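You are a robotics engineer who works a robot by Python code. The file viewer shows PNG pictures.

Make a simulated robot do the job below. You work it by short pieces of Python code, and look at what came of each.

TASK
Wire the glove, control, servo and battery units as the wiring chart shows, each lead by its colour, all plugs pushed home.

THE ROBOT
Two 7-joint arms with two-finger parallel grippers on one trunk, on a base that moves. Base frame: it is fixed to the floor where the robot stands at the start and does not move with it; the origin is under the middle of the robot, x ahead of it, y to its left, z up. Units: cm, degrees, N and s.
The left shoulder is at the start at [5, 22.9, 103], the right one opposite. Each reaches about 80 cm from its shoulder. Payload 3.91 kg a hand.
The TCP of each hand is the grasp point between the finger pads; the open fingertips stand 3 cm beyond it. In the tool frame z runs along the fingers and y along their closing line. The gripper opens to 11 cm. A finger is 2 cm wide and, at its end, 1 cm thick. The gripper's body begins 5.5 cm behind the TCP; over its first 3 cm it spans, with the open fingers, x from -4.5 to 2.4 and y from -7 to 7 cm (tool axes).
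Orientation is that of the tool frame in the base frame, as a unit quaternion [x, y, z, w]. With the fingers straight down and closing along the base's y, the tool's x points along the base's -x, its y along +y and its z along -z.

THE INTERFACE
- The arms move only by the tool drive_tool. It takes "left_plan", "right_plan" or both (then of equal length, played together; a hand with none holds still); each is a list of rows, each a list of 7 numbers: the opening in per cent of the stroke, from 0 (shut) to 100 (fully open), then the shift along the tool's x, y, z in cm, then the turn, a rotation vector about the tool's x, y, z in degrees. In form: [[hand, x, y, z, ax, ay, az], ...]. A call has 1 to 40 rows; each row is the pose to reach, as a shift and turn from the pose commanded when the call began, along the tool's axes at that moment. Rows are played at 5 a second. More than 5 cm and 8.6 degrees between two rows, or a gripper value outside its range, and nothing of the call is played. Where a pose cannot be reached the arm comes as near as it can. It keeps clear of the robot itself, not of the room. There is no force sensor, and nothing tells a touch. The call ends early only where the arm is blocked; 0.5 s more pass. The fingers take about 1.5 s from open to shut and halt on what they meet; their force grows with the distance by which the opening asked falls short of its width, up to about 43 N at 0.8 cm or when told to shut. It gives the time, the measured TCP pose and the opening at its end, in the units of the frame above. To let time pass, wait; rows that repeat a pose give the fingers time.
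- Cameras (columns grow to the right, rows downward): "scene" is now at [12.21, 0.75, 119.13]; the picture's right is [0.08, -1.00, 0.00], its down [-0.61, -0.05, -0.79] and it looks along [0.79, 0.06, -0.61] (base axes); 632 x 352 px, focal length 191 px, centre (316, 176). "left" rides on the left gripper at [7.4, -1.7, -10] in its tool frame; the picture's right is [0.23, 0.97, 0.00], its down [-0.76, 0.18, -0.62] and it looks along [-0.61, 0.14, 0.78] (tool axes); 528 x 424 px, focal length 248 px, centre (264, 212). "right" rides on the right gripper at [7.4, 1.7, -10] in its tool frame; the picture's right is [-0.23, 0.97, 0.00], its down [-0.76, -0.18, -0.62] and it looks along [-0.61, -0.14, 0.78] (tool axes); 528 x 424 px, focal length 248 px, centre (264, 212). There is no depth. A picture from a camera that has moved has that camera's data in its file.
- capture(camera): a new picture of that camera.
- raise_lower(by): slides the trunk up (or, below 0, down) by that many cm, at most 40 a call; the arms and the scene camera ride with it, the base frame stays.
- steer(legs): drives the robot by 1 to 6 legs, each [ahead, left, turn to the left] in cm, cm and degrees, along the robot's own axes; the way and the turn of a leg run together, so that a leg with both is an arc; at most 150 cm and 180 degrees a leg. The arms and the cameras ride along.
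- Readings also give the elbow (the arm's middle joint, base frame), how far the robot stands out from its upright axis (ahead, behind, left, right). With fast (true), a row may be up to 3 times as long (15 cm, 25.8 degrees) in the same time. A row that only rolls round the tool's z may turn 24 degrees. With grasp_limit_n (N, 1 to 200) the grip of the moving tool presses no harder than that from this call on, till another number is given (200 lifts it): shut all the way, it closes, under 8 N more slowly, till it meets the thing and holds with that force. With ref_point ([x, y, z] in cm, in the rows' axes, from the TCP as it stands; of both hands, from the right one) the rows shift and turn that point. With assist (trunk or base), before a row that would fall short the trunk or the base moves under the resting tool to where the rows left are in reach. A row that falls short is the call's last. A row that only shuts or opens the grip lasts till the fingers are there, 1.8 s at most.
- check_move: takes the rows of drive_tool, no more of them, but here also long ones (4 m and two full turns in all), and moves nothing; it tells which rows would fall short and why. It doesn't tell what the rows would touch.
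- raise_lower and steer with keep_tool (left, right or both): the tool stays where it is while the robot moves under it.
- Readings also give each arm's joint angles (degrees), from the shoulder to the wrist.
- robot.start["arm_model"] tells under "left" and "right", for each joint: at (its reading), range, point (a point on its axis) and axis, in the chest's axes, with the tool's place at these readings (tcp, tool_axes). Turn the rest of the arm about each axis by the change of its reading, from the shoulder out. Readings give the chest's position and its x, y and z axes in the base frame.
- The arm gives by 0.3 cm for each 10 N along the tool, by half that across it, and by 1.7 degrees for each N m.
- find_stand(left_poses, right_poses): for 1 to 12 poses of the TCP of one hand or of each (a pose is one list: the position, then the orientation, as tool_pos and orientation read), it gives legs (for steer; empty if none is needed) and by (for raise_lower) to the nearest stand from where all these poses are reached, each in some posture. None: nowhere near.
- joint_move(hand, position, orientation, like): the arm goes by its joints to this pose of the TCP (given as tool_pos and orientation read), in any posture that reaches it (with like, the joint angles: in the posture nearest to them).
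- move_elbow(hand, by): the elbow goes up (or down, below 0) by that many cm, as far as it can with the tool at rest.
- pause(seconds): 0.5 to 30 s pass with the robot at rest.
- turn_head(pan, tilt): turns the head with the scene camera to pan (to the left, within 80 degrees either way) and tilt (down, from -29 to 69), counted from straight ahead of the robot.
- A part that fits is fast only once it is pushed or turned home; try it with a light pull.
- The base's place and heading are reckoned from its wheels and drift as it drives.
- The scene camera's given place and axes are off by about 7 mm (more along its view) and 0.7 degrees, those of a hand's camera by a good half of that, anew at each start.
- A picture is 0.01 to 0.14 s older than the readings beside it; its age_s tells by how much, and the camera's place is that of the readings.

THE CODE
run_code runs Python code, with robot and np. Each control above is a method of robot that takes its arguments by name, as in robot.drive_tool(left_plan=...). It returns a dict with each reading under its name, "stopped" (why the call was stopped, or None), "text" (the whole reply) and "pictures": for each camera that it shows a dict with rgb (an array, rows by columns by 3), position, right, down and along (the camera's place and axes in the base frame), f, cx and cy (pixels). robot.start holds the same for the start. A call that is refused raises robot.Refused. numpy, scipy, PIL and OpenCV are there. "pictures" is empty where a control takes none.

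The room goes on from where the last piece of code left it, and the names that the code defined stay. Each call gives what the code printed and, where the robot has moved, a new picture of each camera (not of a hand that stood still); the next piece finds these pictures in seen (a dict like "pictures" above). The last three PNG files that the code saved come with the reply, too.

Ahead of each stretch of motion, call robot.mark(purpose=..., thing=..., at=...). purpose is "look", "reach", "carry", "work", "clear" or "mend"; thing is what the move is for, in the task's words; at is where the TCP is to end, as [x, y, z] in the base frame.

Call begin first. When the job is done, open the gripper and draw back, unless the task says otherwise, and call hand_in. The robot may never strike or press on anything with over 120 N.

Request:
begin()

```text
The code runs in /workdir/runs/start0.
time_s: 0.0
left_tool_pos: [39.12, 25.72, 106.06]
left_orientation: [0.0, 1.0, 0.0, 0.0]
left_opening: 11.02
left_joint angles: [114.8, 54.4, -79.7, 103.9, -66.8, 115.2, -123.9]
left_elbow: [22.62, 47.08, 111.68]
right_tool_pos: [40.05, -11.58, 114.8]
right_orientation: [0.0, 1.0, 0.001, 0.0]
right_opening: 11.01
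right_joint angles: [126.7, 27.3, -82.9, 83.9, -57.4, 115.2, -113.8]
right_elbow: [27.63, -35.42, 120.09]
trunk travel left (down, up): [-25.0, 25.3]
robot x, y, heading: [-0.04, 0.25, 0.1]
stands out: [44.5, 29.5, 53.6, 41.9]
chest position: [0.03, 0.07, 103.05]
chest axes: [[1.0, 0.0, 0.0], [0.0, 1.0, 0.0], [0.0, 0.0, 1.0]]
head pan, tilt: [4.6, 37.5]
at 0 s; pictures: scene, right, left
```

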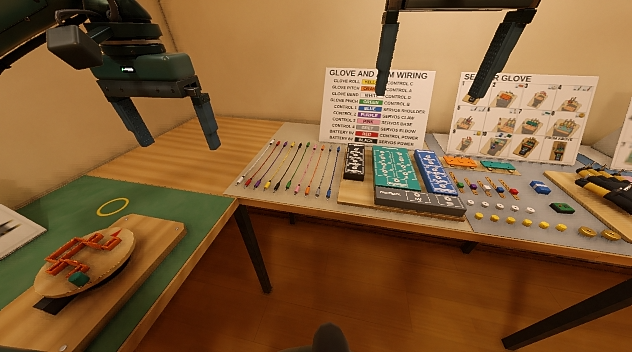

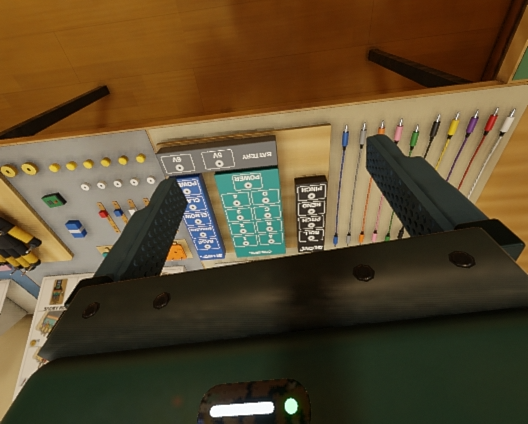

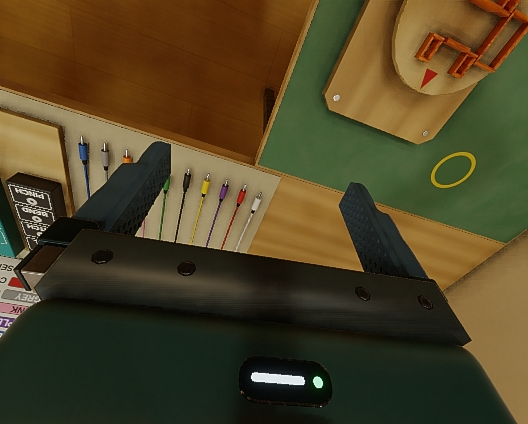

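```python
import numpy as np, cv2
from PIL import Image
print(robot.start.keys())
for k,v in robot.start['pictures'].items():
    print(k,{a:(b if a!='rgb' else b.shape) for a,b in v.items()})
print(robot.start['arm_model'])
def crop(img,x0,y0,x1,y1,s,name):
    Image.fromarray(img[y0:y1,x0:x1]).resize(((x1-x0)*s,(y1-y0)*s),Image.BICUBIC).save(name)
S=robot.start['pictures']
crop(S['scene']['rgb'],310,60,450,160,8,'a.png')
crop(S['scene']['rgb'],220,125,480,225,5,'b.png')
crop(S['right']['rgb'][::-1,::-1],0,150,380,340,4,'c.png')
```

```text
dict_keys(['stopped', 'text', 'time_s', 'left_tool_pos', 'left_orientation', 'left_opening', 'left_joint angles', 'left_elbow', 'right_tool_pos', 'right_orientation', 'right_opening', 'right_joint angles', 'right_elbow', 'trunk travel left (down, up)', 'robot x, y, heading', 'stands out', 'chest position', 'chest axes', 'head pan, tilt', 'pictures', 'arm_model'])
scene {'position': array([ 12.21,   0.75, 119.13]), 'right': array([ 0.0807, -0.9967,  0.    ]), 'down': array([-0.6068, -0.0491, -0.7933]), 'along': array([ 0.7907,  0.064 , -0.6088]), 'f': 191.1, 'cx': 316.0, 'cy': 176.0, 'age_s': 0.055, 'rgb': (352, 632, 3)}
right {'position': array([ 32.66,  -9.97, 124.99]), 'right': array([2.262e-01, 9.741e-01, 2.000e-04]), 'down': array([ 0.7618, -0.1769,  0.6233]), 'along': array([ 0.6072, -0.1408, -0.782 ]), 'f': 248.3, 'cx': 264.0, 'cy': 212.0, 'age_s': 0.021, 'rgb': (424, 528, 3)}
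left {'position': array([ 31.8 ,  24.08, 116.03]), 'right': array([-0.2284,  0.9736, -0.001 ]), 'down': array([0.7607, 0.179 , 0.624 ]), 'along': array([ 0.6078,  0.1417, -0.7815]), 'f': 248.3, 'cx': 264.0, 'cy': 212.0, 'age_s': 0.023, 'rgb': (424, 528, 3)}
{'left': {'at': [114.84, 54.39, -79.69, 103.85, -66.77, 115.16, -123.9], 'range': [[-66.0, 170.0], [-23.0, 147.0], [-147.0, 147.0], [2.0, 144.0], [-164.0, 164.0], [-115.0, 115.0], [-172.0, 172.0]], 'point': [[5.0, 16.46, 0.0], [5.0, 22.9, 0.0], [9.91, 30.46, 2.27], [22.68, 46.96, 8.58], [28.87, 41.05, 13.37], [39.18, 25.74, 22.05], [39.18, 25.74, 16.55]], 'axis': [[0.0, -1.0, 0.0], [-0.42, 0.0, 0.9075], [-0.5284, -0.813, -0.2445], [0.5453, -0.1042, -0.8317], [-0.5053, 0.7508, -0.4254], [0.8297, 0.5582, -0.0002], [0.0001, 0.0003, 1.0]], 'slides': [False, False, False, False, False, False, False], 'tcp': [39.18, 25.73, 3.05], 'tool_axes': [[-1.0, -0.0006, 0.0001], [-0.0006, 1.0, -0.0003], [-0.0001, -0.0003, -1.0]]}, 'right': {'at': [126.66, 27.3, -82.9, 83.9, -57.37, 115.16, -113.82], 'range': [[-66.0, 170.0], [-23.0, 147.0], [-147.0, 147.0], [2.0, 144.0], [-164.0, 164.0], [-115.0, 115.0], [-172.0, 172.0]], 'point': [[5.0, -16.46, 0.0], [5.0, -22.9, 0.0], [11.63, -27.17, 4.93], [27.68, -35.35, 17.19], [32.54, -28.51, 22.25], [40.0, -11.61, 30.92], [40.0, -11.61, 25.42]], 'axis': [[0.0, -1.0, 0.0], [0.5971, 0.0, -0.8022], [0.7128, -0.4587, 0.5306], [-0.638, -0.1098, 0.7622], [0.3654, 0.8281, 0.4252], [-0.9149, 0.4038, -0.0001], [0.0001, -0.0001, -1.0]], 'slides': [False, False, False, False, False, False, False], 'tcp': [40.0, -11.61, 11.92], 'tool_axes': [[-1.0, 0.0, -0.0001], [0.0, 1.0, -0.0001], [0.0001, -0.0001, -1.0]]}}
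at 0 s; pictures: a.png, b.png, c.png
```

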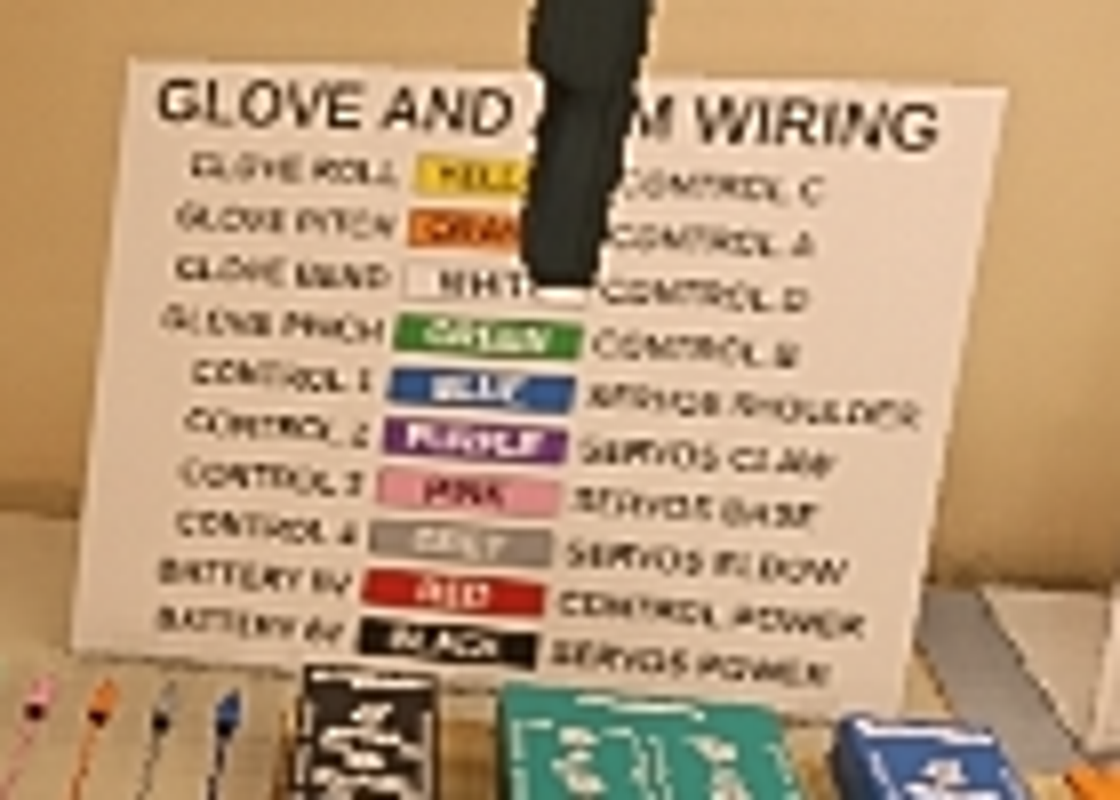

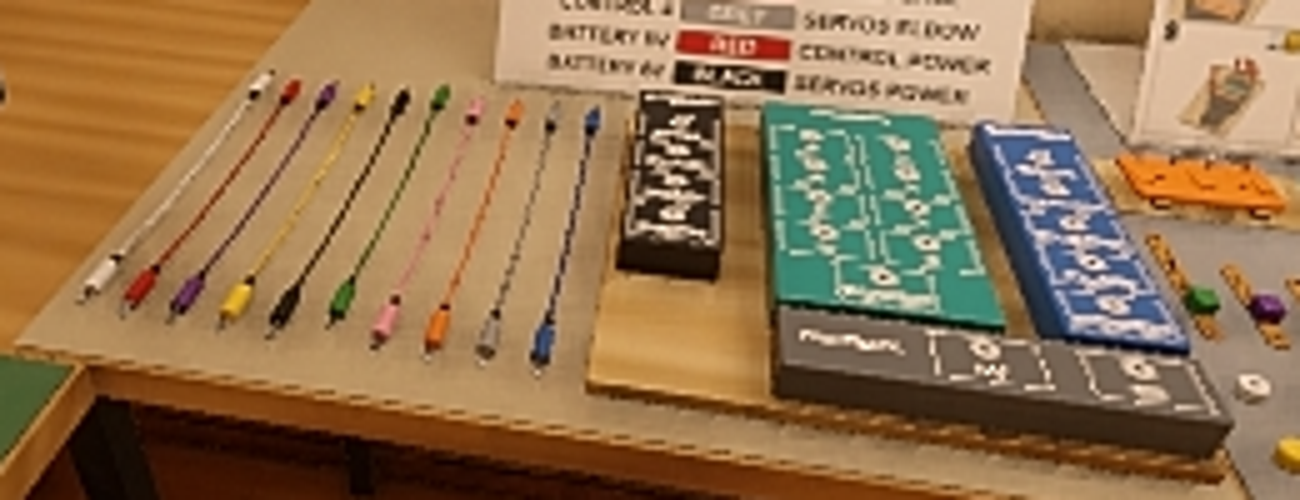

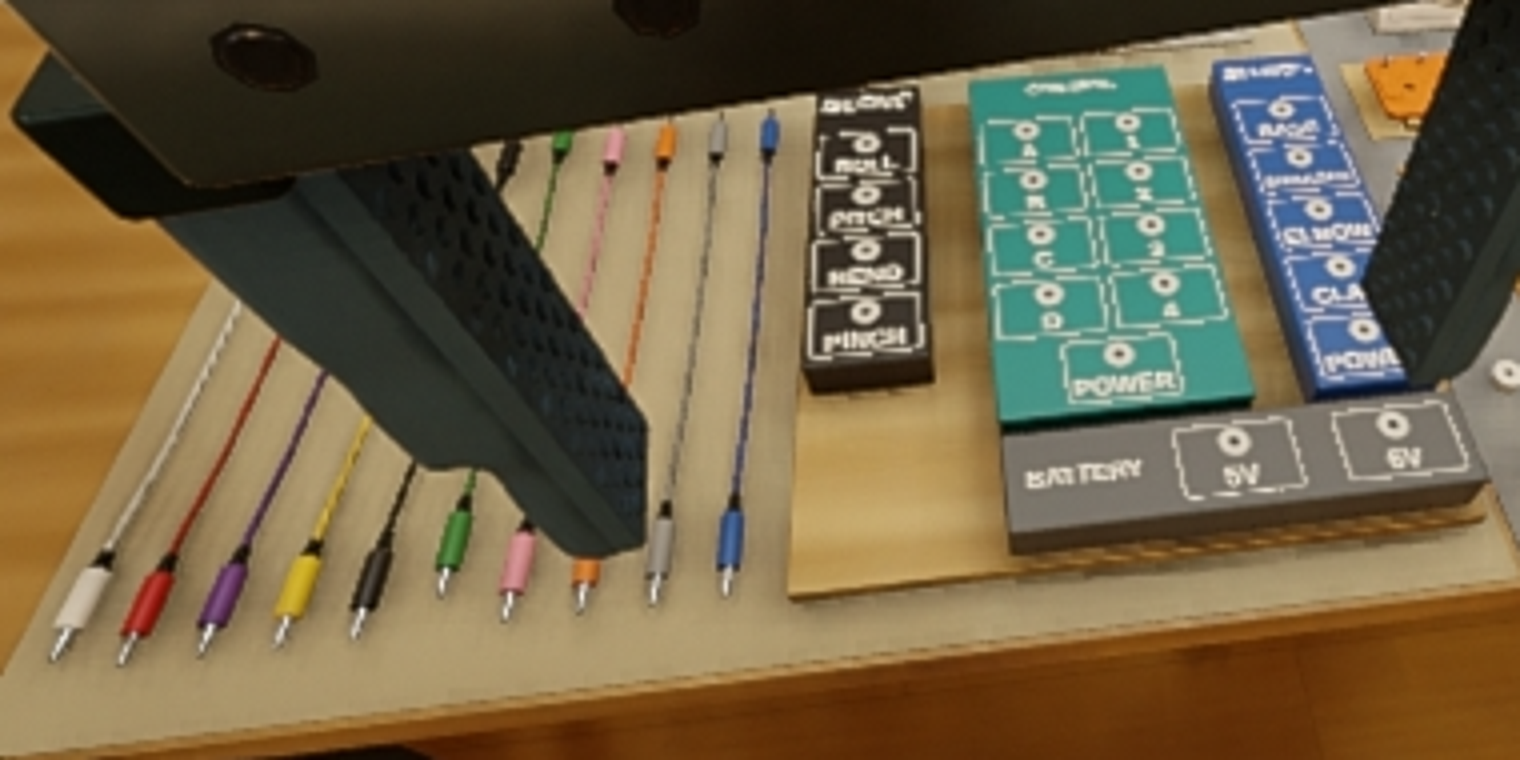

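```python
from scipy.spatial.transform import Rotation as Rot
def ray(p,u,v):
    d=p['along']+p['right']*(u-p['cx'])/p['f']+p['down']*(v-p['cy'])/p['f']
    return np.array(p['position'],float),d/np.linalg.norm(d)
def tri(obs):
    A=np.zeros((3,3));b=np.zeros(3);rs=[]
    for p,u,v in obs:
        o,d=ray(p,u,v);M=np.eye(3)-np.outer(d,d);A+=M;b+=M@o;rs.append((o,M))
    x=np.linalg.solve(A,b)
    return x,[round(float(np.linalg.norm(M@(x-o))),2) for o,M in rs]
def proj(p,X):
    d=np.array(X)-p['position'];z=d@p['along']
    return np.array([p['cx']+p['f']*(d@p['right'])/z,p['cy']+p['f']*(d@p['down'])/z])
def onz(p,u,v,z):
    o,d=ray(p,u,v);return o+d*(z-o[2])/d[2]
def gridcrop(img,x0,y0,x1,y1,s,name,step=10,marks=[]):
    im=np.array(Image.fromarray(img[y0:y1,x0:x1]).resize(((x1-x0)*s,(y1-y0)*s),Image.BICUBIC)).copy()
    for x in range((x0//step+1)*step,x1,step):
        X=int((x-x0+0.5)*s);cv2.line(im,(X,0),(X,8),(255,255,0),1);cv2.putText(im,str(x),(X-12,20),0,0.4,(255,255,0),1)
    for y in range((y0//step+1)*step,y1,step):
        Y=int((y-y0+0.5)*s);cv2.line(im,(0,Y),(8,Y),(255,255,0),1);cv2.putText(im,str(y),(10,Y+4),0,0.4,(255,255,0),1)
    for m in marks:
        cv2.drawMarker(im,(int((m[0]-x0+0.5)*s),int((m[1]-y0+0.5)*s)),(255,0,255),cv2.MARKER_CROSS,9,1)
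    Image.fromarray(im).save(name)
gridcrop(S['scene']['rgb'],335,135,475,220,10,'a.png')
gridcrop(S['right']['rgb'],155,130,340,270,8,'b.png')
gridcrop(S['left']['rgb'],0,120,280,260,5,'c.png')
```

```text
at 0 s; pictures: a.png, b.png, c.png
```

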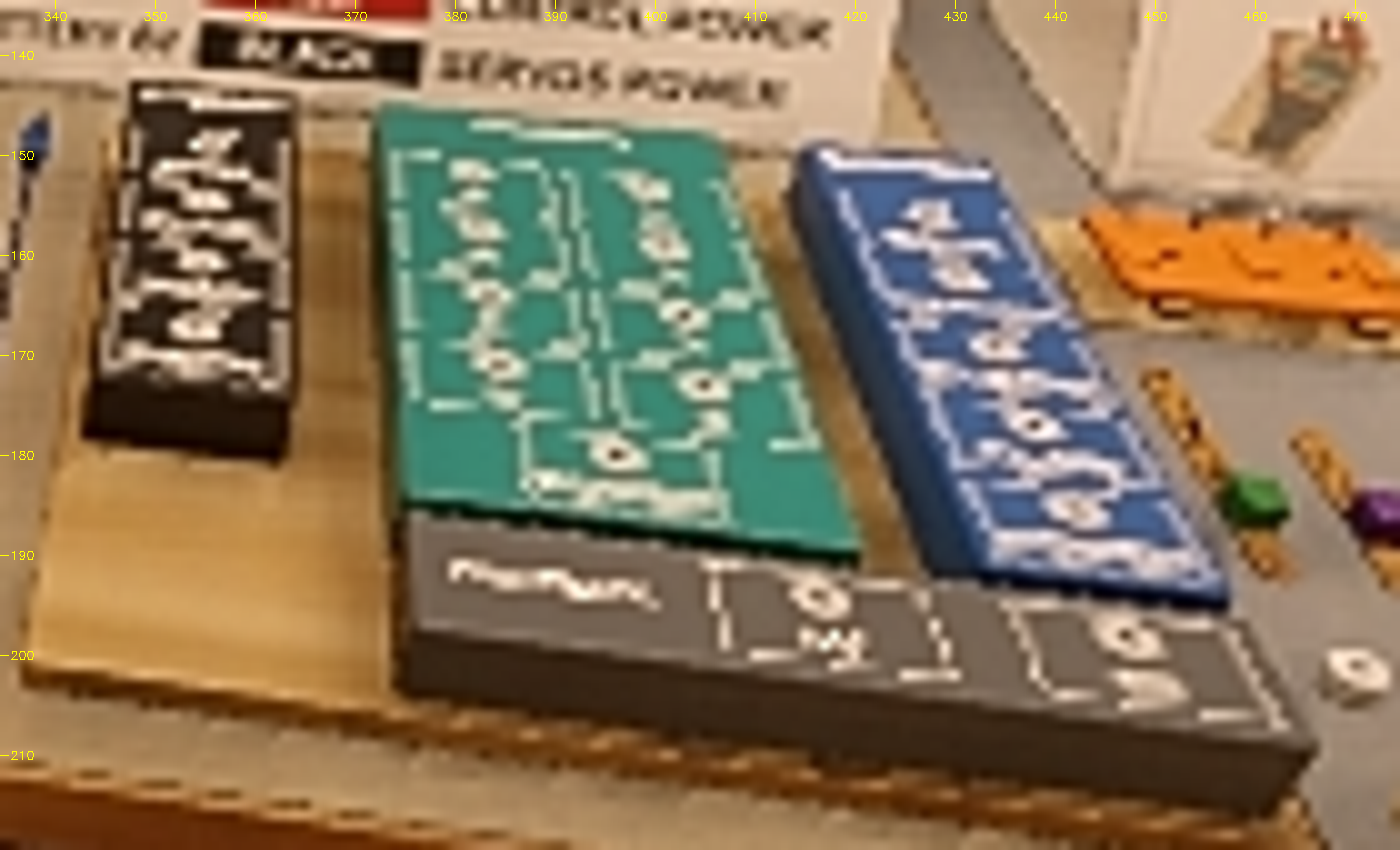

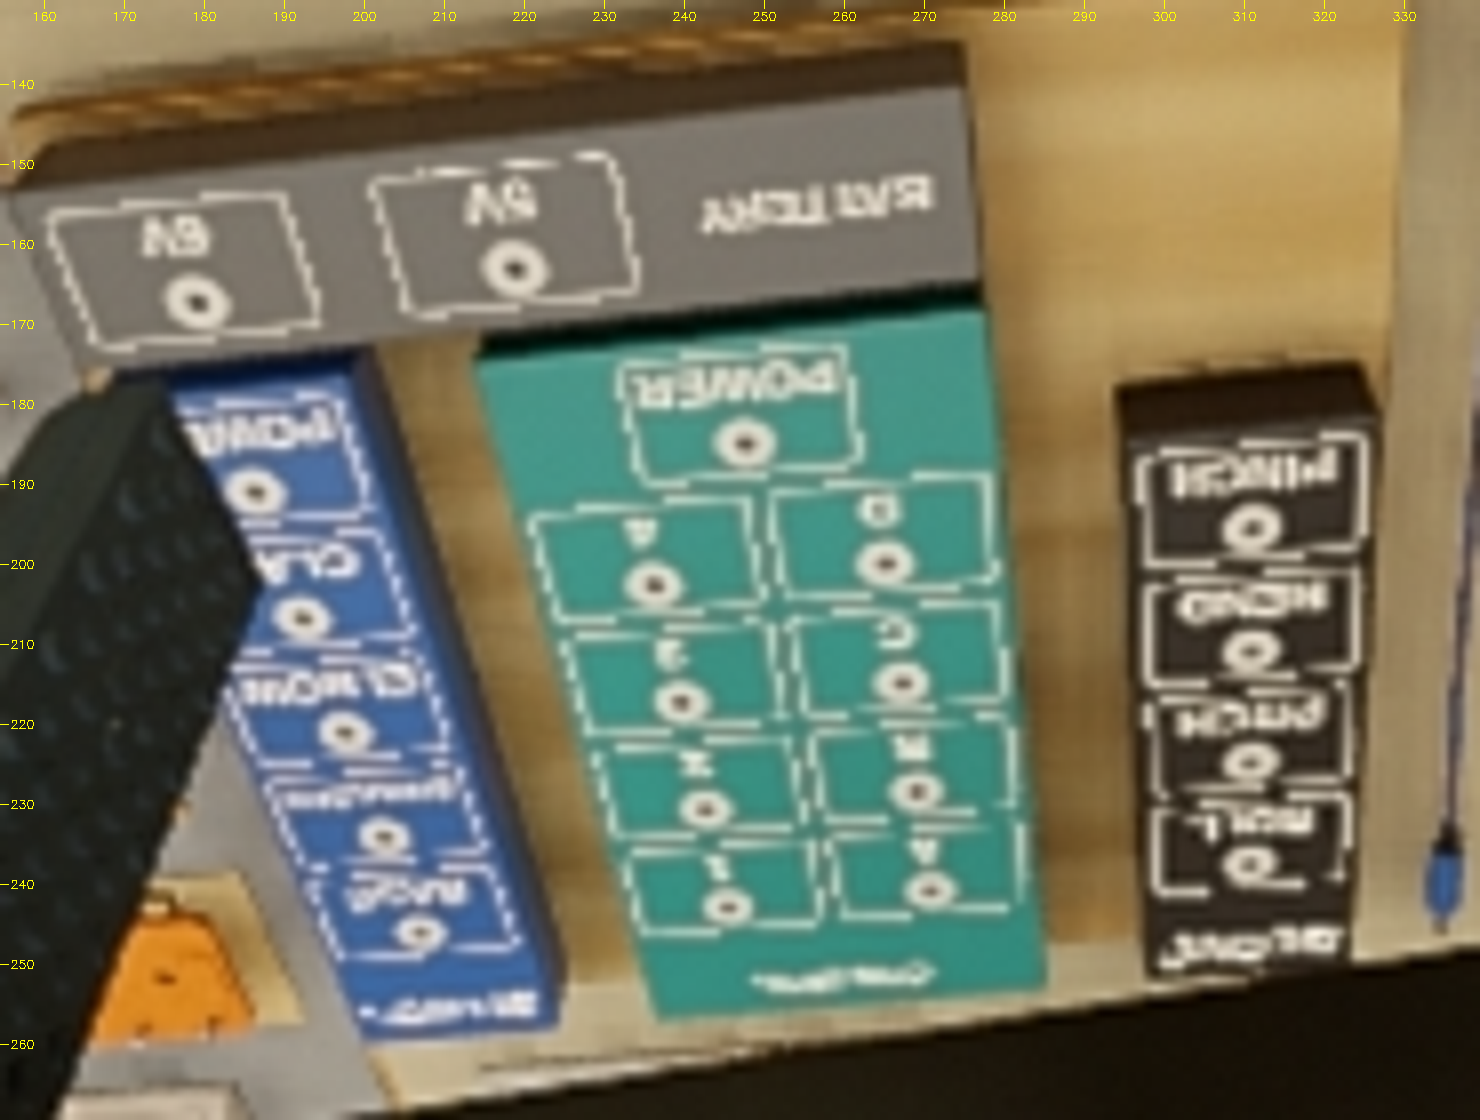

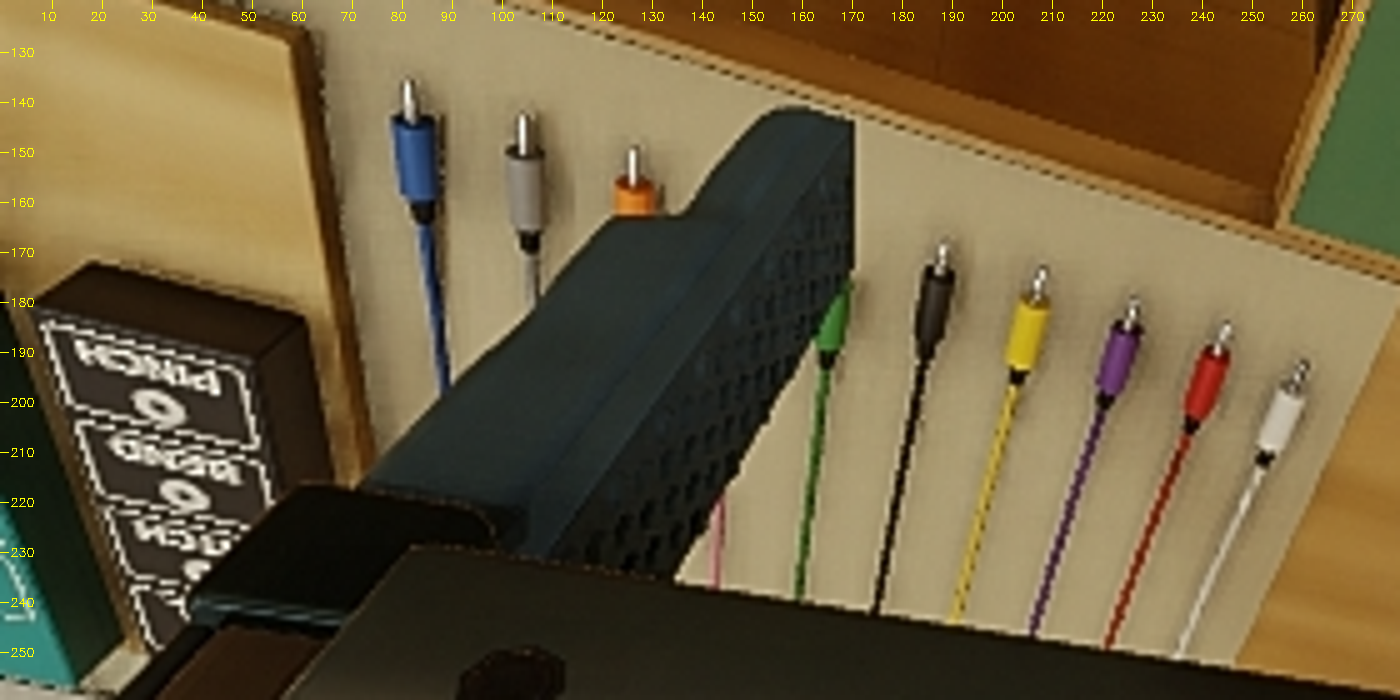

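```python
def px(X,Y,x0,y0,s): return (x0+X/s-0.5,y0+Y/s-0.5)
Rr={'6V':(197,302),'5V':(515,269),'SPOWER':(256,492),'CLAW':(303,618),'ELBOW':(346,733),'SHOULDER':(384,836),'BASE':(421,932),
'CPOWER':(745,443),'4':(654,585),'3':(682,703),'2':(706,809),'1':(728,908),'D':(886,564),'C':(903,683),'B':(917,791),'A':(931,890),
'PINCH':(1253,528),'BEND':(1252,651),'PITCH':(1251,762),'ROLL':(1250,864)}
Rp={k:px(*v,155,130,8) for k,v in Rr.items()}
Ss={'6V':(1126,636),'5V':(820,598),'CPOWER':(617,454),'4':(704,385),'3':(684,315),'D':(497,364),'C':(489,295),'CLAW':(1037,425),'ELBOW':(999,345),'SPOWER':(1080,510),'PINCH':(200,326)}
Sp={k:px(*v,335,135,10) for k,v in Ss.items()}
for k in Sp:
    print(k,*tri([(S['scene'],*Sp[k]),(S['right'],*Rp[k])]))
print(tri([(S['left'],*px(158,409,0,120,5)),(S['right'],*Rp['PINCH'])]))
print(tri([(S['left'],*px(183,495,0,120,5)),(S['right'],*Rp['BEND'])]))
gridcrop(S['right']['rgb'],320,95,528,260,7,'b.png')
gridcrop(S['scene']['rgb'],225,130,355,210,10,'a.png')
```

```text
6V [ 50.30344097 -29.89706502  84.74820253] [0.05, 0.05]
5V [ 51.17455926 -22.5917593   84.71277753] [0.03, 0.03]
CPOWER [ 56.66435797 -18.71221011  84.91568333] [0.01, 0.01]
4 [ 60.06693233 -22.02276465  85.0687216 ] [0.01, 0.01]
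3 [ 63.95967304 -22.49176879  84.97671726] [0.04, 0.04]
D [ 60.93003049 -16.22552226  84.85201562] [0.04, 0.04]
C [ 64.69337048 -16.67045341  84.90526061] [0.01, 0.01]
CLAW [ 59.12008909 -31.16466484  84.89447707] [0.13, 0.13]
ELBOW [ 62.72511942 -31.40957656  85.22023595] [0.12, 0.12]
SPOWER [ 55.32160631 -30.77410136  84.82823718] [0.13, 0.13]
PINCH [61.58241698 -7.24098102 85.30176149] [0.04, 0.04]
(array([63.11676246, -7.10192256, 83.61293938]), [0.27, 0.27])
(array([67.0659725 , -7.57672912, 83.56009591]), [0.21, 0.21])
at 0 s; pictures: b.png, a.png
```

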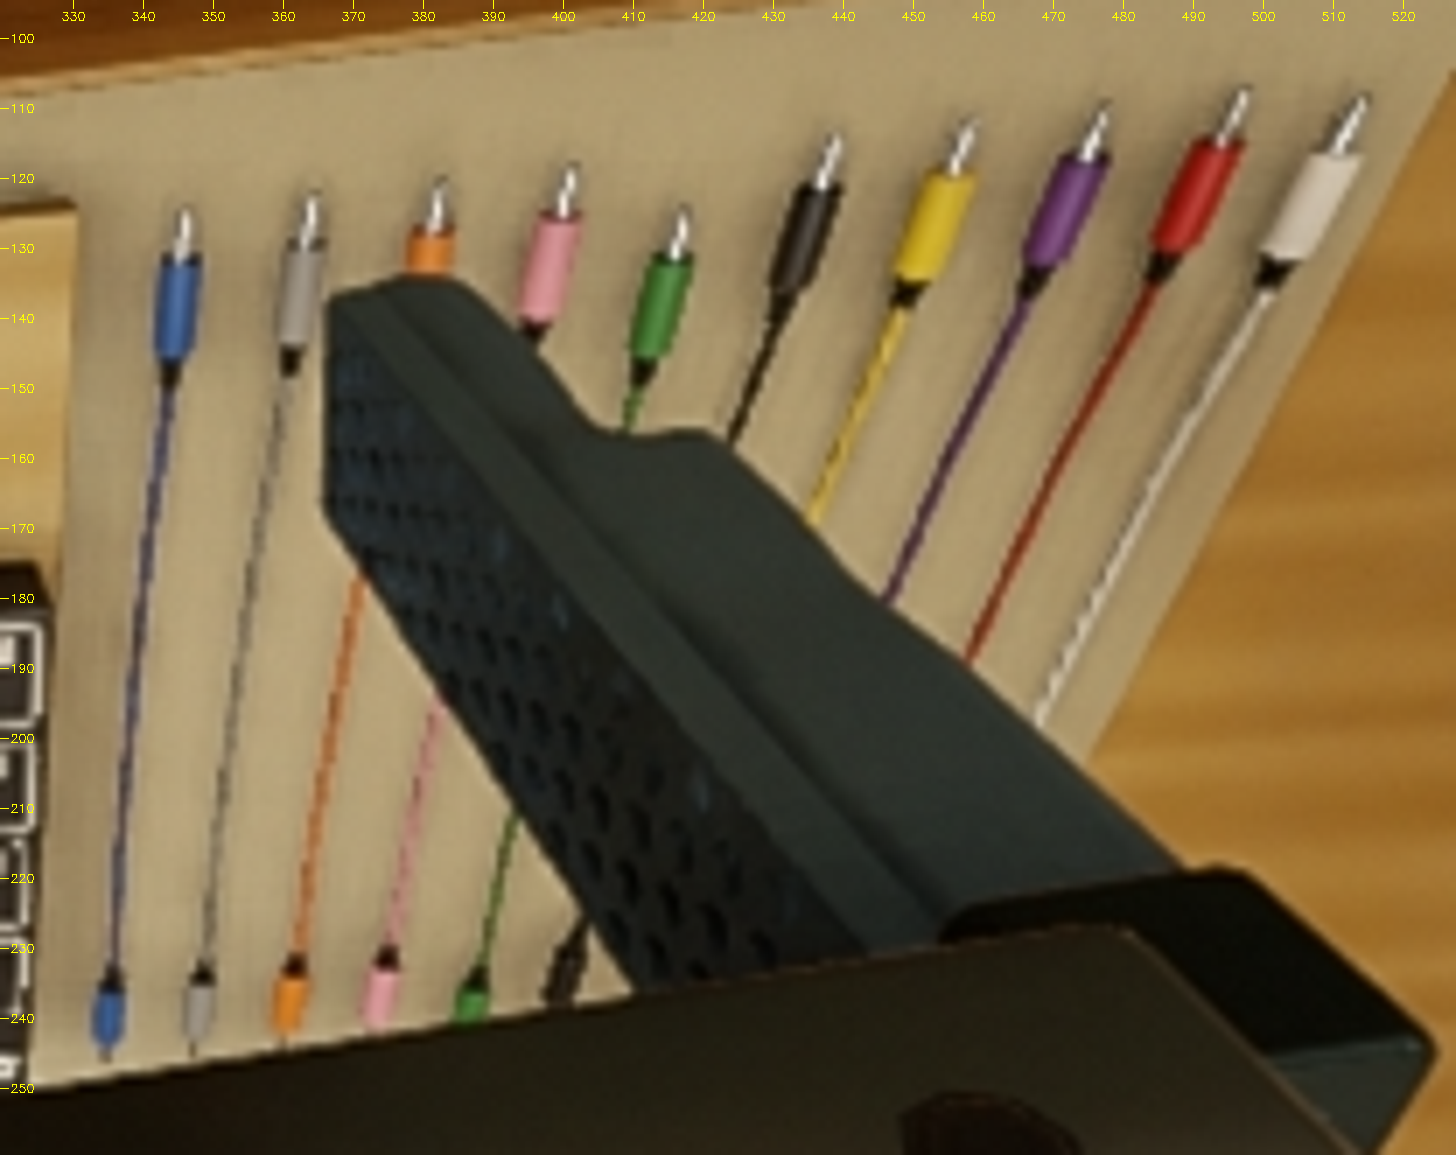

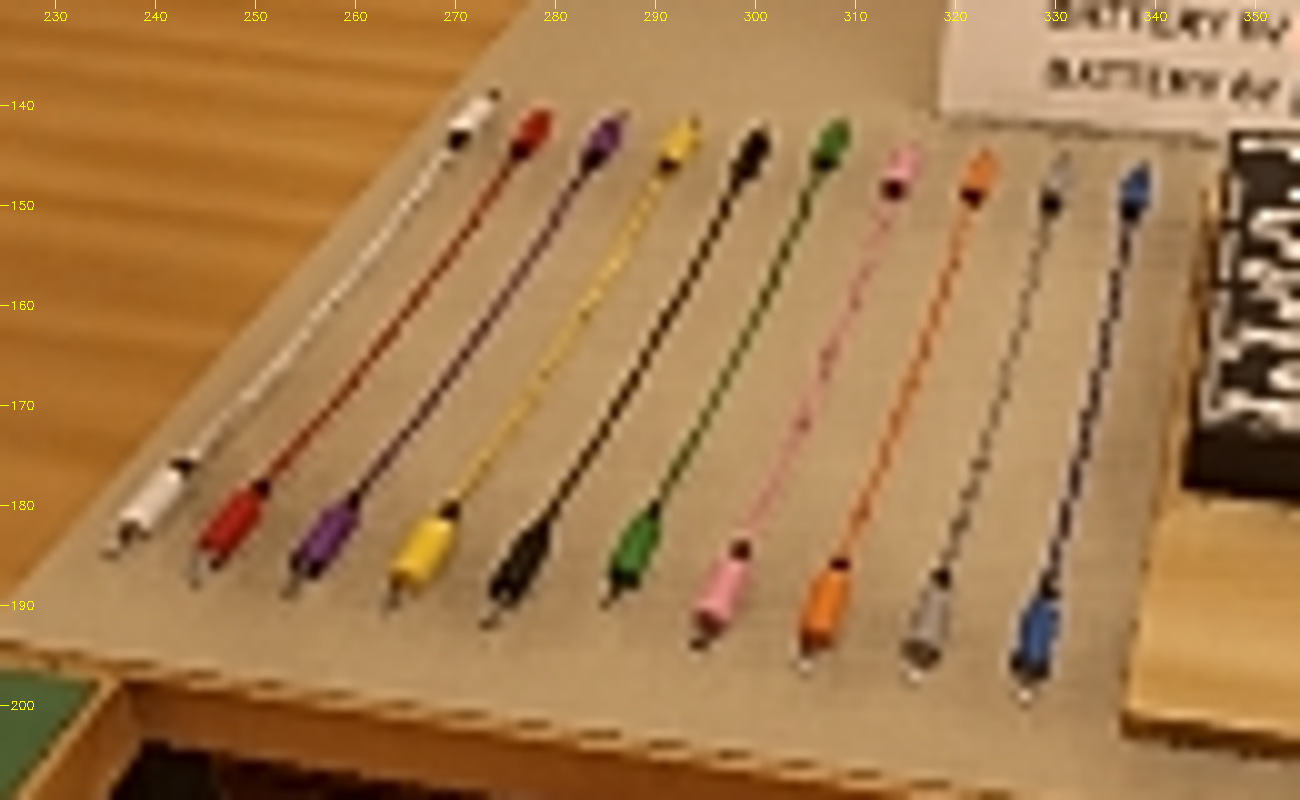

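```python
cols=['blue','grey','orange','pink','green','black','yellow','purple','red','white']
Rb={'blue':(178,310),'grey':(299,295),'pink':(550,268),'green':(661,308),'black':(806,237),'yellow':(935,229),'purple':(1066,208),'red':(1198,197),'white':(1308,206)}
Lb={'blue':(416,162),'grey':(527,192),'black':(934,305),'yellow':(1027,337),'purple':(1119,358),'red':(1207,385),'white':(1281,420)}
Sb={'blue':(1036,632),'grey':(929,622),'orange':(825,607),'pink':(721,594),'green':(635,547),'black':(519,562),'yellow':(421,551),'purple':(326,540),'red':(231,523),'white':(152,501)}
for k in Lb:
    o=[(S['right'],*px(*Rb[k],320,95,7)),(S['left'],*px(*Lb[k],0,120,5)),(S['scene'],*px(*Sb[k],225,130,10))]
    print(k,*[np.round(a,2) for a in tri(o[:2])],*[np.round(a,2) for a in tri(o)])
z=80.2
for nm,p in [('tip',(185,208)),('bodyfront',(181,257)),('bodyback',(174,362)),('boot',(170,387)),('boot2',(112,968)),('body2',(110,990)),('body2f',(107,1043)),('tip2',(106,1062)),('l',(157,305)),('r',(198,310))]:
    print(nm,np.round(onz(S['right'],*px(*p,320,95,7),z),2))
for k in Rp: print(k,np.round(onz(S['right'],*Rp[k],84),2))
```

```text
blue [54.06  0.68 80.37] [0.29 0.29] [54.04  0.65 80.63] [0.39 0.25 0.25]
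grey [54.37  3.83 80.35] [0.28 0.28] [54.35  3.81 80.57] [0.37 0.23 0.2 ]
black [55.52 16.43 80.65] [0.21 0.21] [55.43 16.39 81.03] [0.36 0.16 0.26]
yellow [55.98 19.54 80.78] [0.21 0.21] [55.91 19.53 81.01] [0.3  0.15 0.15]
purple [56.13 22.66 80.78] [0.2 0.2] [56.05 22.6  81.07] [0.3  0.14 0.19]
red [56.52 25.76 80.86] [0.18 0.18] [56.4  25.68 81.23] [0.31 0.11 0.22]
white [57.39 28.54 80.88] [0.18 0.18] [57.24 28.47 81.27] [0.33 0.09 0.24]
tip [51.09  0.9  80.2 ]
bodyfront [52.38  0.76 80.2 ]
bodyback [55.29  0.5  80.2 ]
boot [56.01  0.37 80.2 ]
boot2 [77.84 -2.3  80.2 ]
body2 [78.92 -2.43 80.2 ]
body2f [81.62 -2.68 80.2 ]
tip2 [82.63 -2.77 80.2 ]
l [53.56  0.1  80.2 ]
r [53.94  1.16 80.2 ]
6V [ 50.65 -30.22  84.  ]
5V [ 51.51 -22.79  84.  ]
SPOWER [ 55.84 -31.08  84.  ]
CLAW [ 59.76 -31.52  84.  ]
ELBOW [ 63.7  -31.96  84.  ]
SHOULDER [ 67.55 -32.4   84.  ]
BASE [ 71.47 -32.81  84.  ]
CPOWER [ 57.21 -18.92  84.  ]
4 [ 60.81 -22.33  84.  ]
3 [ 64.75 -22.76  84.  ]
2 [ 68.62 -23.21  84.  ]
1 [ 72.56 -23.68  84.  ]
D [ 61.51 -16.4   84.  ]
C [ 65.41 -16.83  84.  ]
B [ 69.29 -17.29  84.  ]
A [ 73.18 -17.73  84.  ]
PINCH [62.5  -7.19 84.  ]
BEND [66.43 -7.65 84.  ]
PITCH [70.32 -8.11 84.  ]
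ROLL [74.23 -8.57 84.  ]
at 0 s; pictures: none, as the robot has not moved
```

```python
gridcrop(S['scene']['rgb'],0,0,240,160,6,'a.png')
gridcrop(S['scene']['rgb'],0,100,632,352,2,'b.png',step=20)
sc=S['scene']
for nm,uv,z in [('green corner',(238,200),80),('green edge',(160,305),80),('green edge2',(122,350),80),('table edge',(470,233),80),('table edge',(630,262),80),('leg',(268,292),0),('leg2',(467,252),0),('leg3',(507,345),0),('chartL',(319,141),80),('chartR',(423,149),80)]:
    print(nm,np.round(onz(sc,*uv,z),1))
```

```text
green corner [49.9 26.4 80. ]
green edge [23.  29.6 80. ]
green edge2 [16.8 31.1 80. ]
table edge [ 43.4 -34.1  80. ]
table edge [ 38.6 -63.9  80. ]
leg [56.1 31.8  0. ]
leg2 [ 91.2 -95.    0. ]
leg3 [ 42.6 -87.9  -0. ]
chartL [88.5  5.6 80. ]
chartR [ 84.8 -37.6  80. ]
at 0 s; pictures: a.png, b.png
```

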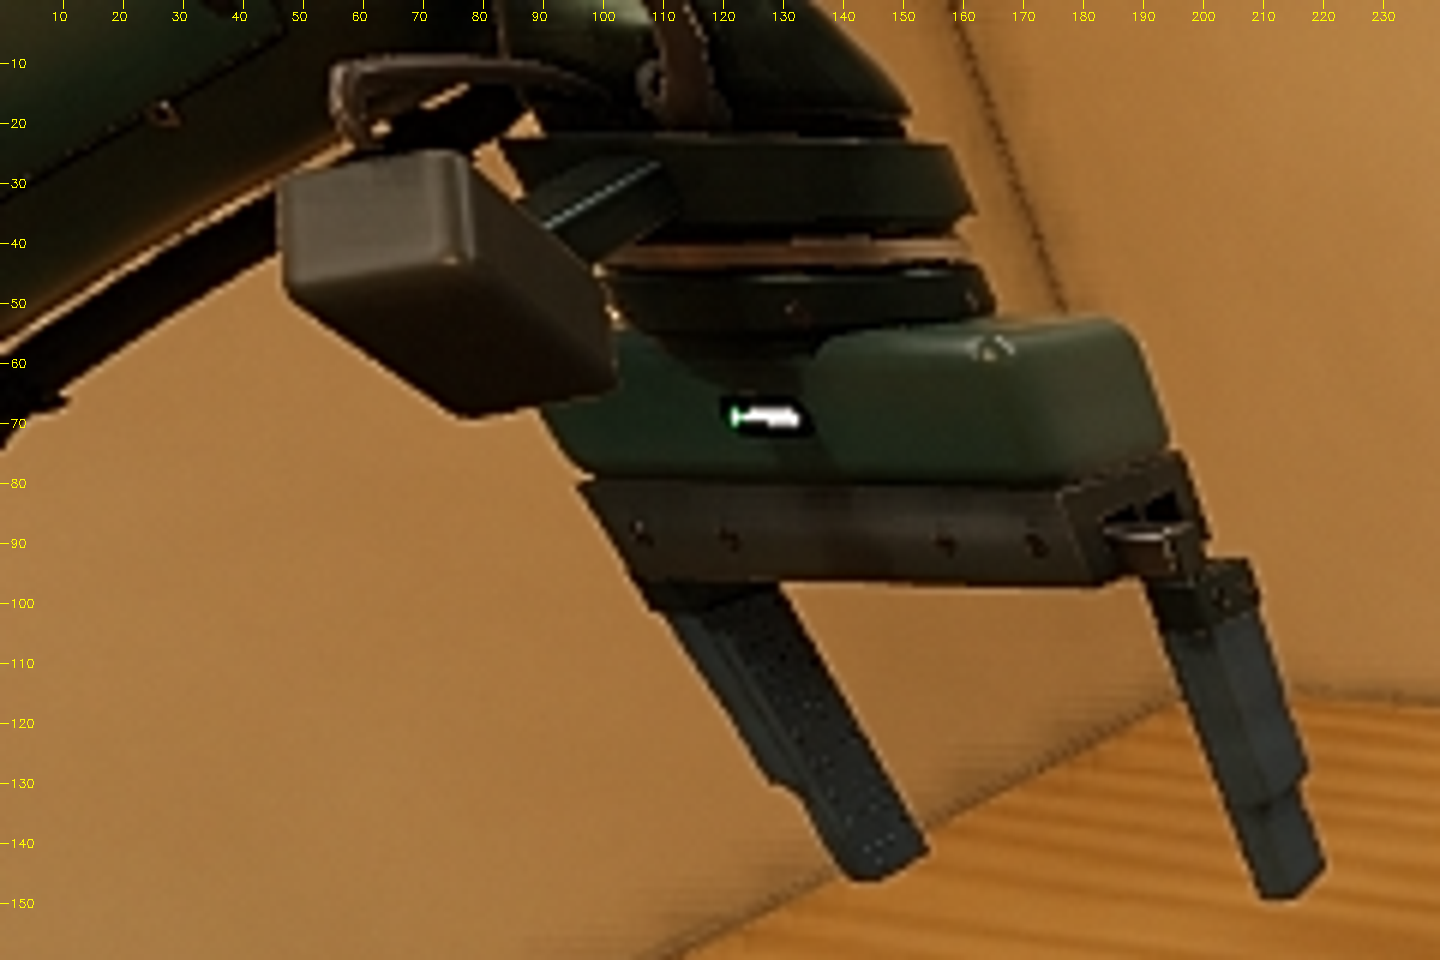

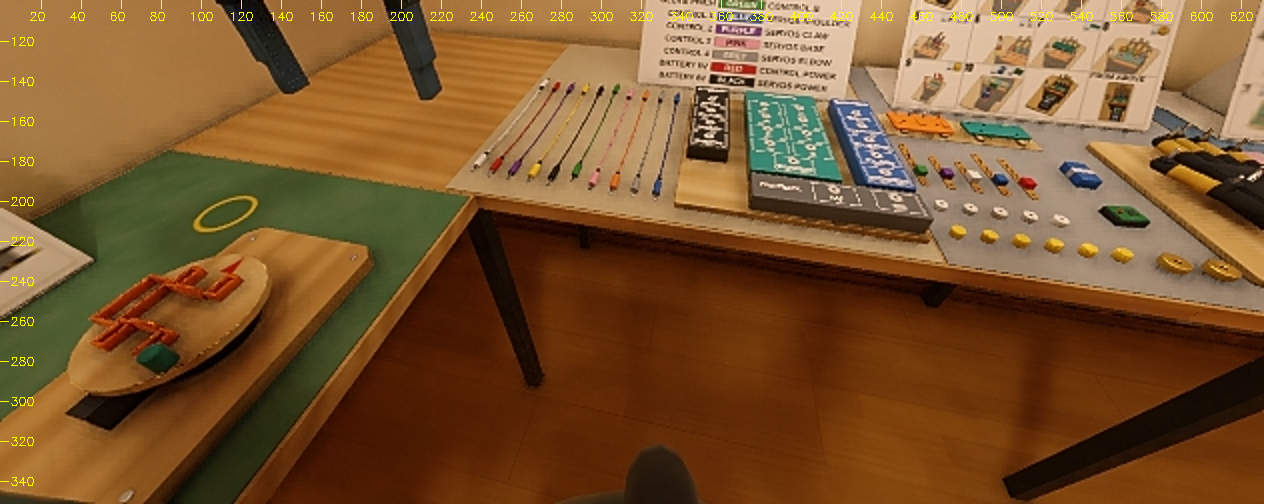

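```python
from scipy.optimize import least_squares
AM=robot.start['arm_model']
def fk(h,q,full=False):
    m=AM[h];R=np.eye(3);t=np.zeros(3);pts=[];axs=[]
    for i in range(7):
        a=np.array(m['axis'][i]);a=a/np.linalg.norm(a);p=np.array(m['point'][i])
        pts.append(R@p+t);axs.append(R@a)
        th=np.radians(q[i]-m['at'][i]);K=np.array([[0,-a[2],a[1]],[a[2],0,-a[0]],[-a[1],a[0],0]])
        Ri=np.eye(3)+np.sin(th)*K+(1-np.cos(th))*K@K
        t=R@(p-Ri@p)+t;R=R@Ri
    P=R@np.array(m['tcp'])+t;O=R@np.array(m['tool_axes']).T
    return (P,O,np.array(pts),np.array(axs)) if full else (P,O)
def ik(h,P,O,q0,it=60,pull=0.0):
    rg=np.array(AM[h]['range']);q=np.array(q0,float)
    for _ in range(it):
        p,o,pts,axs=fk(h,q,True)
        e=np.r_[P-p,20*Rot.from_matrix(O@o.T).as_rotvec()]
        if np.linalg.norm(e)<0.02: break
        J=np.vstack([np.cross(axs,p-pts).T,20*axs.T])
        for k in range(2):
            dq=J.T@np.linalg.solve(J@J.T+1.0*np.eye(6),e)
            bad=((q<=rg[:,0]+1e-6)&(dq<0))|((q>=rg[:,1]-1e-6)&(dq>0))
            if not bad.any():break
            J[:,bad]=0
        dq=np.degrees(dq);dq*=min(1,25/np.abs(dq).max())
        q=np.clip(q+dq,rg[:,0],rg[:,1])
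    return q,np.linalg.norm(e)
def margin(h,q):
    rg=np.array(AM[h]['range']);return np.minimum(q-rg[:,0],rg[:,1]-q).min()
rng=np.random.default_rng(0)
def allik(h,P,O,n=25):
    rg=np.array(AM[h]['range']);out=[]
    for i in range(n):
        q,e=ik(h,P,O,rng.uniform(rg[:,0],rg[:,1]))
        if e<0.05: out.append((margin(h,q),q,fk(h,q,True)[2][3]))
    return sorted(out,key=lambda a:-a[0])
def Rz(d): return Rot.from_euler('z',d,degrees=True).as_matrix()
def O_pick(yaw,al):   # plug points along yaw, camera underneath
    a=np.radians(al);z=np.array([np.cos(a),0,-np.sin(a)]);x=np.array([-np.sin(a),0,-np.cos(a)]);return Rz(yaw)@np.c_[x,np.cross(z,x),z]
def O_ins(yaw,al):    # plug points down, fingers toward yaw, camera on top
    a=np.radians(al);z=np.array([np.sin(a),0,-np.cos(a)]);x=np.array([np.cos(a),0,np.sin(a)]);return Rz(yaw)@np.c_[x,np.cross(z,x),z]
np.set_printoptions(precision=2,suppress=True,linewidth=160)
chest=np.array([15,-3,113.])
for h,nm,P,O in [('left','pick blue',(79,-2.4,82),O_pick(-6.5,45)),('left','pick white',(82,25,82),O_pick(-6.5,45)),
  ('left','roll90',(74,-7,87),O_ins(-96,45)),('left','pinch90',(62,-6,87),O_ins(-96,45)),('left','1 yaw0',(71,-23.7,87),O_ins(-6,45)),('left','4 yaw0',(59,-22,87),O_ins(-6,45)),
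  ('right','A',(73,-19,87),O_ins(84,45)),('right','D',(61,-18,87),O_ins(84,45)),('right','BASE',(71,-34,87),O_ins(84,45)),('right','hand',(58,-3,92),O_ins(84,45))]:
    r=allik(h,np.array(P)-chest,O)
    print(h,nm,len(r))
    for m,q,el in r[:4]: print('   ',round(m),np.round(q),np.round(el+chest))
```

```text
left pick blue 13
    33 [ 69.  10. -89.  67.  29. -56.  69.] [ 49.  23. 102.]
    29 [ 54.   6. -64.  67.  15. -62.  53.] [46. 22. 95.]
    14 [  93.    0. -133.   67.   51.  -38.   97.] [ 51.  19. 113.]
    12 [  67.   10.  -87.   67. -152.   57. -112.] [ 49.  23. 101.]
left pick white 14
    4 [ 48. -19.  48.  70. -14. -62. -47.] [43. 11. 94.]
    1 [  35.   11.   -2.   70. -163.   61.  171.] [39. 25. 89.]
    1 [  35.   11.   -2.   70. -163.   61.  171.] [39. 25. 89.]
    0 [  35.   10.   -2.   70. -164.   61.  171.] [39. 25. 89.]
left roll90 11
    29 [ 69.   6. -67.  42. -76.  70. -72.] [ 49.  21. 103.]
    29 [  85.    6. -113.   42.  -27.   56.  -84.] [ 51.  21. 110.]
    25 [ 63.   2. -49.  42. -94.  76. -72.] [ 48.  20. 100.]
    24 [  81.    7. -102.   42.  140.  -59.  100.] [ 51.  22. 108.]
left pinch90 15
    50 [ 66.  27. -78.  87. -80.  55. -48.] [ 46.  32. 102.]
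    48 [ 60.  25. -70.  87. -86.  60. -47.] [45. 31. 99.]
    45 [ 54.  22. -61.  87. -93.  67. -47.] [44. 30. 96.]
    45 [  82.   27. -102.   87.  -60.   41.  -54.] [ 48.  32. 109.]
left 1 yaw0 0
left 4 yaw0 11
    5 [  78.  -18. -103.   79.   35.  -84.  -80.] [ 48.   9. 107.]
    5 [  80.  -18. -105.   79. -143.   83.  102.] [ 48.   8. 108.]
    5 [  80.  -18. -105.   79.   38.  -83.  -78.] [ 48.   8. 108.]
    1 [ 35. -22. -64.  79. 163.  91.  59.] [37.  6. 91.]
right A 14
    53 [ 71.  39. -79.  65. -60.  62. -72.] [ 44. -44. 105.]
    47 [ 69.  38. -76.  65. 117. -63. 109.] [ 44. -44. 104.]
    45 [ 61.  36. -61.  65. 106. -70. 112.] [ 43. -43. 101.]
    40 [ 56.  33. -50.  65. -82.  75. -67.] [ 43. -42.  99.]
right D 12
    43 [ 39.  48. -44. 101.  93. -68. 129.] [ 35. -48.  97.]
    42 [ 35.  45. -37. 101. -90.  73. -51.] [ 34. -47.  95.]
    38 [  86.   56. -108.  101.  126.  -39.  117.] [ 39. -50. 111.]
    31 [ 28.  35. -23. 101.  81. -84. 128.] [ 34. -43.  91.]
code6:26: RuntimeWarning: divide by zero encountered in scalar divide
  dq=np.degrees(dq);dq*=min(1,25/np.abs(dq).max())
right BASE 10
    27 [ 52.  43. -38.  57. -80.  88. -83.] [ 40. -46. 100.]
    27 [ 77.  51. -92.  57. 137. -71.  88.] [ 41. -49. 108.]
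    27 [ 52.  43. -37.  57. -81.  88. -83.] [ 40. -46. 100.]
    25 [ 51.  41. -34.  57.  96. -90.  97.] [ 40. -46.  99.]
right hand 11
    35 [ 79.  39. -91. 109. -87.  42. -20.] [ 45. -44. 108.]
    35 [  45.   28.  -48.  109. -106.   73.  -24.] [ 41. -39.  94.]
    35 [ 57.  35. -64. 109. -99.  61. -21.] [ 43. -42.  99.]
    22 [ 103.   33. -121.  109.  117.  -22.  150.] [ 46. -42. 118.]
at 0 s; pictures: none, as the robot has not moved
```

```python
robot.mark(purpose='look',thing='room between base and table',at=list(robot.start['left_tool_pos']))
r=robot.turn_head(pan=0,tilt=66)
print(r['text'])
S1=r['pictures']
print({k:v for k,v in S1['scene'].items() if k!='rgb'})
gridcrop(S1['scene']['rgb'],0,0,632,352,2,'b.png',step=20)
```

```text
time_s: 1.3
left_tool_pos: [39.12, 25.72, 106.06]
left_orientation: [0.0, 1.0, 0.0, 0.0]
left_opening: 11.02
left_joint angles: [114.8, 54.4, -79.7, 103.9, -66.8, 115.2, -123.9]
left_elbow: [22.62, 47.08, 111.68]
right_tool_pos: [40.05, -11.58, 114.8]
right_orientation: [0.0, 1.0, 0.001, 0.0]
right_opening: 11.01
right_joint angles: [126.7, 27.3, -82.9, 83.9, -57.4, 115.2, -113.8]
right_elbow: [27.63, -35.42, 120.09]
trunk travel left (down, up): [-25.0, 25.3]
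robot x, y, heading: [-0.04, 0.25, 0.1]
stands out: [44.5, 29.5, 53.6, 41.9]
chest position: [0.03, 0.07, 103.05]
chest axes: [[1.0, 0.0, 0.0], [0.0, 1.0, 0.0], [0.0, 0.0, 1.0]]
head pan, tilt: [0.0, 65.9]
Traceback (most recent call last):
  File "code7", line 6, in <module>
    print({k:v for k,v in S1['scene'].items() if k!='rgb'})
                          ~~^^^^^^^^^
KeyError: 'scene'
at 1 s; pictures: scene
```

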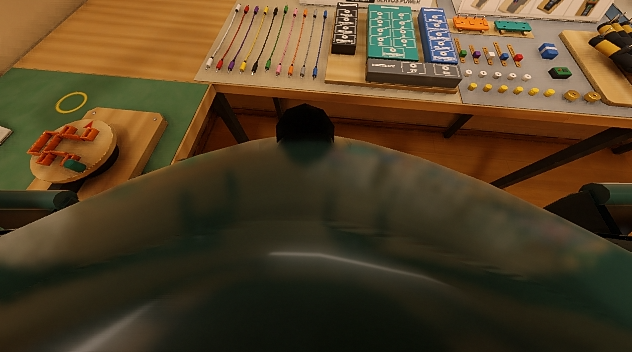

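```python
S1=seen
print({k:v for k,v in S1['scene'].items() if k!='rgb'})
print('knob',tri([(S['scene'],330,323),(S1['scene'],306,103)]))
def ikm(h,P,O,q0,it=40):
    rg=np.array(AM[h]['range']);q=np.array(q0,float)
    for n in range(it):
        p,o,pts,axs=fk(h,q,True)
        e=np.r_[P-p,20*Rot.from_matrix(O@o.T).as_rotvec()]
        J=np.vstack([np.cross(axs,p-pts).T,20*axs.T])
        Jp=J.T@np.linalg.inv(J@J.T+0.5*np.eye(6))
        g=np.exp(-(q-rg[:,0])/15)-np.exp(-(rg[:,1]-q)/15)
        nv=np.linalg.svd(J)[2][-1]
        dq=np.degrees(Jp@e)+(np.clip(20*nv@g,-8,8)*nv if n<it-4 else 0)
        dq*=min(1,25/(np.abs(dq).max()+1e-9))
        q=np.clip(q+dq,rg[:,0],rg[:,1])
    return q,np.linalg.norm(e)
poses=[('left','pb',(78.4,-2.4,82),O_pick(-6.5,48),[67,10,-87,67,-152,57,-112]),('left','pw',(81.6,25.5,82),O_pick(-6.5,45),[67,10,-87,67,-152,57,-112]),
 ('left','ROLL',(73.5,-7,87),O_ins(-80,45),[69,6,-67,42,-76,70,-72]),('left','1',(72,-22,87),O_ins(-75,45),[69,6,-67,42,-76,70,-72]),('left','6V',(50,-28,87),O_ins(-75,45),[69,6,-67,42,-76,70,-72]),
 ('right','A',(71,-17.5,87),O_ins(-10,45),[71,39,-79,65,-60,62,-72]),('right','D',(59.5,-16,87),O_ins(-10,45),[71,39,-79,65,-60,62,-72]),('right','BASE',(71,-34,87),O_ins(70,45),[71,39,-79,65,-60,62,-72]),('right','ho',(62,-3,92),O_ins(50,45),[71,39,-79,65,-60,62,-72])]
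for bx,by,hd,cz in [(15,-3,0,113),(20,0,0,108),(20,0,-6.5,108),(20,0,-15,108),(20,-5,-6.5,108),(24,0,-6.5,108),(24,0,-6.5,115),(24,-4,-6.5,115),(24,2,-15,115),(24,2,-15,103)]:
    out=[]
    for h,nm,P,O,q0 in poses:
        q,e=ikm(h,Rz(-hd)@(np.array(P)-[bx,by,cz]),Rz(-hd)@O,q0)
        out.append(f"{nm}:{margin(h,q):.0f}" if e<0.1 else f"{nm}:X{e:.1f}")
    print((bx,by,hd,cz),' '.join(out))
```

```text
{'position': array([  9.22,   0.  , 115.19]), 'right': array([-0., -1.,  0.]), 'down': array([-0.91,  0.  , -0.41]), 'along': array([ 0.41, -0.  , -0.91]), 'f': 191.1, 'cx': 316.0, 'cy': 176.0, 'age_s': 0.055}
knob (array([ 14.78,   0.38, 109.63]), [0.0, 0.0])
(15, -3, 0, 113) pb:27 pw:35 ROLL:38 1:15 6V:18 A:18 D:14 BASE:54 ho:30
(20, 0, 0, 108) pb:28 pw:27 ROLL:41 1:17 6V:10 A:20 D:3 BASE:52 ho:15
(20, 0, -6.5, 108) pb:26 pw:24 ROLL:51 1:27 6V:16 A:22 D:9 BASE:50 ho:21
(20, 0, -15, 108) pb:24 pw:22 ROLL:48 1:40 6V:25 A:24 D:15 BASE:47 ho:29
(20, -5, -6.5, 108) pb:24 pw:30 ROLL:53 1:36 6V:25 A:25 D:13 BASE:55 ho:25
(24, 0, -6.5, 108) pb:24 pw:20 ROLL:47 1:29 6V:14 A:20 D:1 BASE:52 ho:13
(24, 0, -6.5, 115) pb:17 pw:10 ROLL:52 1:28 6V:15 A:11 D:7 BASE:58 ho:16
(24, -4, -6.5, 115) pb:14 pw:14 ROLL:48 1:36 6V:13 A:14 D:11 BASE:56 ho:19
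(24, 2, -15, 115) pb:16 pw:5 ROLL:45 1:36 6V:14 A:12 D:6 BASE:51 ho:22
(24, 2, -15, 103) pb:29 pw:24 ROLL:38 1:38 6V:17 A:27 D:4 BASE:44 ho:19
at 1 s; pictures: none, as the robot has not moved
```

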